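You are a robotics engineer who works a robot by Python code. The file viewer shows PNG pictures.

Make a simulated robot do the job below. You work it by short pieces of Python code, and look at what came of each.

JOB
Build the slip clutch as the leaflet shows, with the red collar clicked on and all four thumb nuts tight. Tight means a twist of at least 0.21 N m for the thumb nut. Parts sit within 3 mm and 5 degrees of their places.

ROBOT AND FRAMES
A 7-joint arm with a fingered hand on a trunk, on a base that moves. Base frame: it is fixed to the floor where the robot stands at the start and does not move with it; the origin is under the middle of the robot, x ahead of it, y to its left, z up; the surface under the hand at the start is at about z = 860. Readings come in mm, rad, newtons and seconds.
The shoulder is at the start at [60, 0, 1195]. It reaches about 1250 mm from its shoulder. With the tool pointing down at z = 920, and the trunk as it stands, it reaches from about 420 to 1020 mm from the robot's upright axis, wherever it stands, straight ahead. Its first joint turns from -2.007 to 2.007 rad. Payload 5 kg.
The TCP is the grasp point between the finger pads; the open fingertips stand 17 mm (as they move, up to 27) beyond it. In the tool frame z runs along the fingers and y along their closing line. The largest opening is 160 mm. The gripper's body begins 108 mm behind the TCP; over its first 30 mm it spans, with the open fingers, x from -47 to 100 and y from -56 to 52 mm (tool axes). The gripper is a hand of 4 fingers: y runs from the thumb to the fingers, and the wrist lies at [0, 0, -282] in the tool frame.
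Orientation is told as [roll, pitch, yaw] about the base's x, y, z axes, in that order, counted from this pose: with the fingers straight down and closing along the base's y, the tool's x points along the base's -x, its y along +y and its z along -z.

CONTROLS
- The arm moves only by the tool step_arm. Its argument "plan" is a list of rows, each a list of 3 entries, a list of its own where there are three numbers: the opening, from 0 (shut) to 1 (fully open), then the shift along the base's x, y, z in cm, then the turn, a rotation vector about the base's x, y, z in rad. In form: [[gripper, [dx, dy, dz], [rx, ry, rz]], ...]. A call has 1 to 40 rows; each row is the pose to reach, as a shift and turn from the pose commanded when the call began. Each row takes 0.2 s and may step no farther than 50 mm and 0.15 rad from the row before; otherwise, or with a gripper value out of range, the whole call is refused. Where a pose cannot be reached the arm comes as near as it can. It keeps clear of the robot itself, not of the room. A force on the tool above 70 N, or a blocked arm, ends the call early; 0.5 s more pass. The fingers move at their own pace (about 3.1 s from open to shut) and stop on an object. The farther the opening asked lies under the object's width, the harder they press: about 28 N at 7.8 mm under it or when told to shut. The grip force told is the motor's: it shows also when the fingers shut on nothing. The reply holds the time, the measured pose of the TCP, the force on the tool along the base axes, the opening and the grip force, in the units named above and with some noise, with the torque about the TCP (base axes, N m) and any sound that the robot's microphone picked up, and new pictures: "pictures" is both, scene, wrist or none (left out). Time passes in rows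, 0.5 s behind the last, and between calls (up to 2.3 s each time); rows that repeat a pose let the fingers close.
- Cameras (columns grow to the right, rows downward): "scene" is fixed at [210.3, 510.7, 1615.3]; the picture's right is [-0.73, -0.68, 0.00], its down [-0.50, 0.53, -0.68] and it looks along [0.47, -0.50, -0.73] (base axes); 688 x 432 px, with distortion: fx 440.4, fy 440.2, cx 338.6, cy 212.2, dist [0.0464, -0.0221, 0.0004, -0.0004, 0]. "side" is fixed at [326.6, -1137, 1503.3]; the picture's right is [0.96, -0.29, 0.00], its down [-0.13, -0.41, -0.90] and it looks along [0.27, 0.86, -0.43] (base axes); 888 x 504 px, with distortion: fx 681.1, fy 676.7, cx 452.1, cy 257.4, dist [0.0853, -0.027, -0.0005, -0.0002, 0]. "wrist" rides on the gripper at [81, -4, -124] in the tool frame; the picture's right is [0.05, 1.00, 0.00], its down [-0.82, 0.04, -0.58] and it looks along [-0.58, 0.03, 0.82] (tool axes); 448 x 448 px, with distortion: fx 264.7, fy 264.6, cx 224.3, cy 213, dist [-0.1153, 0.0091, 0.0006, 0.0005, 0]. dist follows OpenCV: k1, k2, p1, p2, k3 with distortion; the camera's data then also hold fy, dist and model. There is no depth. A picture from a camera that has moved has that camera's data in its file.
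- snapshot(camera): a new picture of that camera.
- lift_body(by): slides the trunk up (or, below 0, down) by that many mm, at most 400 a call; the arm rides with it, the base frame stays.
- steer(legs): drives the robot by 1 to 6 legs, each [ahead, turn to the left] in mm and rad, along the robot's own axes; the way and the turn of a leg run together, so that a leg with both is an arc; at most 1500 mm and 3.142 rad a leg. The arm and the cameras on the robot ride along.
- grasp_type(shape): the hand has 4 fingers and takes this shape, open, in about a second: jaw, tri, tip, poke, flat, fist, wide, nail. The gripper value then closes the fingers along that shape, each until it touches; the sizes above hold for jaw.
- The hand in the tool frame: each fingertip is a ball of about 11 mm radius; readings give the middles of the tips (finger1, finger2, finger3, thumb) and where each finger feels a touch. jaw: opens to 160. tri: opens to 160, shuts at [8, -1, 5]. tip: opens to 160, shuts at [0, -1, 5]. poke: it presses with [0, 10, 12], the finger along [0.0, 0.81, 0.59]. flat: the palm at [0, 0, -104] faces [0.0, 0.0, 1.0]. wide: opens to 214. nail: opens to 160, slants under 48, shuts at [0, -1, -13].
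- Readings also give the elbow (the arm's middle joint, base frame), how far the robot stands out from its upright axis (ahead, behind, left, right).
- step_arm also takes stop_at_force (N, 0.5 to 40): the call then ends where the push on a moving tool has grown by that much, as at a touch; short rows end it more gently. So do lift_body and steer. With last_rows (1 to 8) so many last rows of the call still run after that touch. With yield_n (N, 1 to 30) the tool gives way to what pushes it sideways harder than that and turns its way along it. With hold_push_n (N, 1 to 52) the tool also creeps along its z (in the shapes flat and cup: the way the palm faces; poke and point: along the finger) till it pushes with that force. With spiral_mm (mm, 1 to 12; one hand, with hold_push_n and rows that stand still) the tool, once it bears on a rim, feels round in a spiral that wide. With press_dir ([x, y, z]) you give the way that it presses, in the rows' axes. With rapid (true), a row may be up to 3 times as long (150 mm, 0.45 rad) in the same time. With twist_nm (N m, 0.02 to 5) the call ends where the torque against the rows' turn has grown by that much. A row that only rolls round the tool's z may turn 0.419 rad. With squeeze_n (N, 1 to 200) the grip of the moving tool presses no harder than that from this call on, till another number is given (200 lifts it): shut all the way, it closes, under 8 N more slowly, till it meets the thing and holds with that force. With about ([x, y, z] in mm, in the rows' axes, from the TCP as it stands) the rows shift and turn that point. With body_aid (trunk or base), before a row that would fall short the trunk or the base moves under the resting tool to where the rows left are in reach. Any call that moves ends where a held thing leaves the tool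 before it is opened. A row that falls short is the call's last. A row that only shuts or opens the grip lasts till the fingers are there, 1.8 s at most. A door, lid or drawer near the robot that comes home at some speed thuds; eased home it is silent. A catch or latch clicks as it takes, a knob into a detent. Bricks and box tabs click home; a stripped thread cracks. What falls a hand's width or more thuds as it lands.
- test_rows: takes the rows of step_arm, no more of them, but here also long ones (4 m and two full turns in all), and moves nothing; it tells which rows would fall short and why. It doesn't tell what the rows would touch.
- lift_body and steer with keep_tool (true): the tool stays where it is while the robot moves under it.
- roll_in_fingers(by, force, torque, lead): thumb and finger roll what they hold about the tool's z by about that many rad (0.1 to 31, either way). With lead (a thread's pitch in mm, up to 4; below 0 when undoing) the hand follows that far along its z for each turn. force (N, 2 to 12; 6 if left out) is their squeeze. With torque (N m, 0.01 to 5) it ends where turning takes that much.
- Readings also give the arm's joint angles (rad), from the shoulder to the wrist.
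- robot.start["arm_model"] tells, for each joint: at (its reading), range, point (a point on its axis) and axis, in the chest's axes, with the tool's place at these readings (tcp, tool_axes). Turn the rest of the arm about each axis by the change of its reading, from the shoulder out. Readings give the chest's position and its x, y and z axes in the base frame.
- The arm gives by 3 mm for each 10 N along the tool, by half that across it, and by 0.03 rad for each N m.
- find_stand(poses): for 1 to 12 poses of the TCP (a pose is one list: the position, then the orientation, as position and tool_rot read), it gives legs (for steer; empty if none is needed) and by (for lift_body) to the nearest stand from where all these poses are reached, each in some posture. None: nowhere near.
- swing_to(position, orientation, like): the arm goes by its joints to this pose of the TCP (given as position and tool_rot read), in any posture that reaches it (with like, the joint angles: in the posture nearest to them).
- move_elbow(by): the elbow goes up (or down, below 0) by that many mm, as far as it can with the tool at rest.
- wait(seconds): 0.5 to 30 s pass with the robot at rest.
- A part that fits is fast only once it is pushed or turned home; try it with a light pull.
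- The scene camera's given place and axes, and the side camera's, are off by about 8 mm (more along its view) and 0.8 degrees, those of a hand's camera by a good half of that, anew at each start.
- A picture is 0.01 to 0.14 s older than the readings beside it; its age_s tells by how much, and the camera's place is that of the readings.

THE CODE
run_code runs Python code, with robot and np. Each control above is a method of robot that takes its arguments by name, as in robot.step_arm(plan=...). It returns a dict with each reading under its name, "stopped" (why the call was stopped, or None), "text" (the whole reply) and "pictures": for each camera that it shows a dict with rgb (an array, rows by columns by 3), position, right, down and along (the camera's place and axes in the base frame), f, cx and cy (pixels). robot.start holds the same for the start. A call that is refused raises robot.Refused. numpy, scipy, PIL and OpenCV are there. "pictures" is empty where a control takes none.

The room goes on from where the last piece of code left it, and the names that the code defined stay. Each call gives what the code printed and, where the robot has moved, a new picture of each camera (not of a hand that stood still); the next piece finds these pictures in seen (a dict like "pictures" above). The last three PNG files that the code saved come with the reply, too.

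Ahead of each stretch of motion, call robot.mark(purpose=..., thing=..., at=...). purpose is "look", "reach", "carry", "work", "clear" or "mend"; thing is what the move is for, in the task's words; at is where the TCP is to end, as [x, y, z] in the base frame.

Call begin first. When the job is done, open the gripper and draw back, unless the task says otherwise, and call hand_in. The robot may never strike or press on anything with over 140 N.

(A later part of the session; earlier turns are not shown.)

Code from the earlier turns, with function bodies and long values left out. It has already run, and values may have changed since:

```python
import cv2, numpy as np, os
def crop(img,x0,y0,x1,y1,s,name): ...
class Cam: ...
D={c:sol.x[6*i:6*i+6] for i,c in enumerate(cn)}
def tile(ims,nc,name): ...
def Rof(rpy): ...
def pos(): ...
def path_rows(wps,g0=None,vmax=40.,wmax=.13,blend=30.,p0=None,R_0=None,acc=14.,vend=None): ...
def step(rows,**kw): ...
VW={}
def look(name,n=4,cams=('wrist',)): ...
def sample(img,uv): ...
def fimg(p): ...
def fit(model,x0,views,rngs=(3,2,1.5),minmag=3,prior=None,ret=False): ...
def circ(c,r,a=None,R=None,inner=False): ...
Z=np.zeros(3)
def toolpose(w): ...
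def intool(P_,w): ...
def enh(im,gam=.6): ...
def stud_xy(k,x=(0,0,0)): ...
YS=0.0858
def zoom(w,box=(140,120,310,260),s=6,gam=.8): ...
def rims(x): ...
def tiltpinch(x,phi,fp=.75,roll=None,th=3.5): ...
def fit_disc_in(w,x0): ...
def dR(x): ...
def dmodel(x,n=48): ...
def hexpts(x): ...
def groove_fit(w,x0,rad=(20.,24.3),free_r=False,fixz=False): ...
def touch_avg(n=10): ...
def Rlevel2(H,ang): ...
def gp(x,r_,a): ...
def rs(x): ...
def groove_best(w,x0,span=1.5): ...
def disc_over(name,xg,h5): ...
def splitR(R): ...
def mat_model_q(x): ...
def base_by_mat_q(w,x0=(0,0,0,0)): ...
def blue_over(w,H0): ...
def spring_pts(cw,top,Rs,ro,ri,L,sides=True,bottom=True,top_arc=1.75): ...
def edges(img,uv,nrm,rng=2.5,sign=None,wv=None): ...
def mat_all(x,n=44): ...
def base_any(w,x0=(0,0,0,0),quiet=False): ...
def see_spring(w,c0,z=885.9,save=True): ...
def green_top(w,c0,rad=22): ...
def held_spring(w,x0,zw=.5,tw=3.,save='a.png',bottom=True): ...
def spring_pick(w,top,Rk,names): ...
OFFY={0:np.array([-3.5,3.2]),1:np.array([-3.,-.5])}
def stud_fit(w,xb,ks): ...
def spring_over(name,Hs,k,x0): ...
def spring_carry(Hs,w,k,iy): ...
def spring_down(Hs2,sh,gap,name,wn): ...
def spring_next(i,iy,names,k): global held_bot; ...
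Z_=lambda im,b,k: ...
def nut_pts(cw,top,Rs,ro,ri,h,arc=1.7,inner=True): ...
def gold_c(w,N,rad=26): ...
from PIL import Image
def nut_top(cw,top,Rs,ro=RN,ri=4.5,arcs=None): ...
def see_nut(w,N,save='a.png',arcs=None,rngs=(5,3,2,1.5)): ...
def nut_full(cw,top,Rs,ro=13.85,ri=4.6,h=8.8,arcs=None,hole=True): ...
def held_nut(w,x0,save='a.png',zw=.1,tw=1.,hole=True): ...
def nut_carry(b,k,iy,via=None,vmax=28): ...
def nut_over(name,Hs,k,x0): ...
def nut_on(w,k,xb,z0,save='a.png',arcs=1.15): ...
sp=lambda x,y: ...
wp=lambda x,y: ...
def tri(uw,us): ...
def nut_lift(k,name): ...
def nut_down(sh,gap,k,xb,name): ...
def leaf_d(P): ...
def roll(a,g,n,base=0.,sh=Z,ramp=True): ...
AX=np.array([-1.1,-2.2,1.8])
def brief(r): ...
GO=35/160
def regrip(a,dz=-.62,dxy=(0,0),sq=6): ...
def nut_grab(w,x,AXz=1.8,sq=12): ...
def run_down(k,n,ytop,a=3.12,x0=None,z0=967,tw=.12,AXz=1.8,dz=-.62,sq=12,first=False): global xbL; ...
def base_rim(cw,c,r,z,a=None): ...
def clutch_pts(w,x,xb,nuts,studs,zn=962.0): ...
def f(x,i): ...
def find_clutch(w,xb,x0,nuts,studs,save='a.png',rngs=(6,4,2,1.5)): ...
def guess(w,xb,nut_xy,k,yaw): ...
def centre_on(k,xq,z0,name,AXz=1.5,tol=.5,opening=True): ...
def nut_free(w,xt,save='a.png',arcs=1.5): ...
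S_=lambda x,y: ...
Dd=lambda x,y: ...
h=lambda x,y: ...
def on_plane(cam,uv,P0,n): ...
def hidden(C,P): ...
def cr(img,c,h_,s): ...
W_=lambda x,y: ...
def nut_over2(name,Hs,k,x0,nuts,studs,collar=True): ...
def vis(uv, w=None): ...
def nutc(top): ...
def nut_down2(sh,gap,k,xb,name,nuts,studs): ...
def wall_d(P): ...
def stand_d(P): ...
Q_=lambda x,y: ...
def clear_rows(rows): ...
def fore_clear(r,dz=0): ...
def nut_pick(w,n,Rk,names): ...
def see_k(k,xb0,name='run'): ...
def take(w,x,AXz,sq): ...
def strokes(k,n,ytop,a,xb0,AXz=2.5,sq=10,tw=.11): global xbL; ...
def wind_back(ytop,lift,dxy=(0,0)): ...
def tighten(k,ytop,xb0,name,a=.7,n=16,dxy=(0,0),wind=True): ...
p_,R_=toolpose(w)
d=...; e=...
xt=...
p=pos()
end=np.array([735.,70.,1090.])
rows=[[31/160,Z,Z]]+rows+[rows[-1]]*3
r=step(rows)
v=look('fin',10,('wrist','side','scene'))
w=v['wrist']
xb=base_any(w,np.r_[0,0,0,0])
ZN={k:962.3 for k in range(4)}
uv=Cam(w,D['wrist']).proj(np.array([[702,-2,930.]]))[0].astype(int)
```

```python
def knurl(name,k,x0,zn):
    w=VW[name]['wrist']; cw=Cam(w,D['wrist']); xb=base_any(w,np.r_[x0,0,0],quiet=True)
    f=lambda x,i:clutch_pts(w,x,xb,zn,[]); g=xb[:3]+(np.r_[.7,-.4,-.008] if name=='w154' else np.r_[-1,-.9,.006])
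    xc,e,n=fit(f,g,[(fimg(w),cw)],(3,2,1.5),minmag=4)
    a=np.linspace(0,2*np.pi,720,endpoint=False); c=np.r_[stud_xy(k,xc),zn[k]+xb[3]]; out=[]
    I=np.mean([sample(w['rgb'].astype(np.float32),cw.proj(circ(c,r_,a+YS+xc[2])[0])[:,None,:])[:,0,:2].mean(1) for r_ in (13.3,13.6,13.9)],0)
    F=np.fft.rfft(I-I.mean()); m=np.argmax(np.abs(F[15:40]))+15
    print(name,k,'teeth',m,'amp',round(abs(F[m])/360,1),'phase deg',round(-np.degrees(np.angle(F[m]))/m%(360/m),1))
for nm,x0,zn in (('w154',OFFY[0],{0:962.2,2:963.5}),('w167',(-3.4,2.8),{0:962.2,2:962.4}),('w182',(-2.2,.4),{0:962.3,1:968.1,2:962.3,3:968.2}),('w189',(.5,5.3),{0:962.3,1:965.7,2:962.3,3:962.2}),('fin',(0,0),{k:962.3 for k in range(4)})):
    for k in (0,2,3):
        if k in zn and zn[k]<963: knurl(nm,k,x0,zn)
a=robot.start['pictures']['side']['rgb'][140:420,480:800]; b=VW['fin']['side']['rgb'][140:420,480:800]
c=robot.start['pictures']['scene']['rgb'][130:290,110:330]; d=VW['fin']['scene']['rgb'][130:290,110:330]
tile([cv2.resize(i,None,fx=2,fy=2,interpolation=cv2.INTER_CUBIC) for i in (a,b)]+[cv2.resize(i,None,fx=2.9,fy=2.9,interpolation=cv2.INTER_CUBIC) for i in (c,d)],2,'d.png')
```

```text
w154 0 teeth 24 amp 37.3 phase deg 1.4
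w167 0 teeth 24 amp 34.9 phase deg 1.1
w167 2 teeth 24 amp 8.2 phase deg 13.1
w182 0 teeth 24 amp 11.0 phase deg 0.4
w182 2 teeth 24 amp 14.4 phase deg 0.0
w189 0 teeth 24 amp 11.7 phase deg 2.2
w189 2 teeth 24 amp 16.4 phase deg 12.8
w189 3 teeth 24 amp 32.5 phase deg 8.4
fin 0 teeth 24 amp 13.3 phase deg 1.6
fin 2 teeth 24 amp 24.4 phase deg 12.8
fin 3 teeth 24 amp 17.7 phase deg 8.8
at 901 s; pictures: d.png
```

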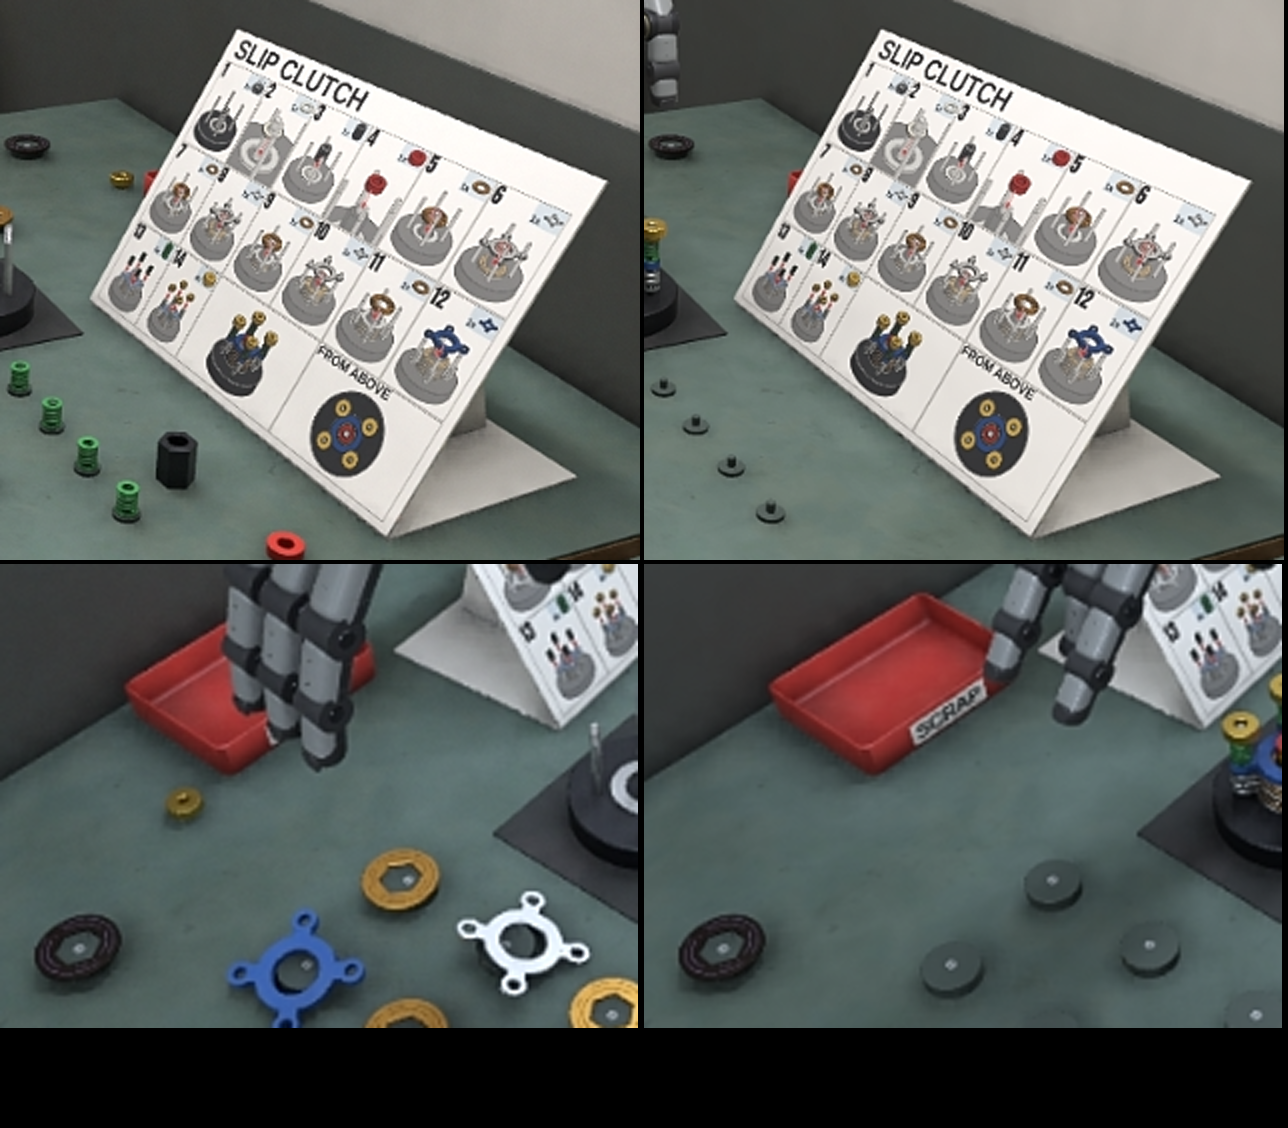

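Request:
hand_in()

```text
Handed in.
```

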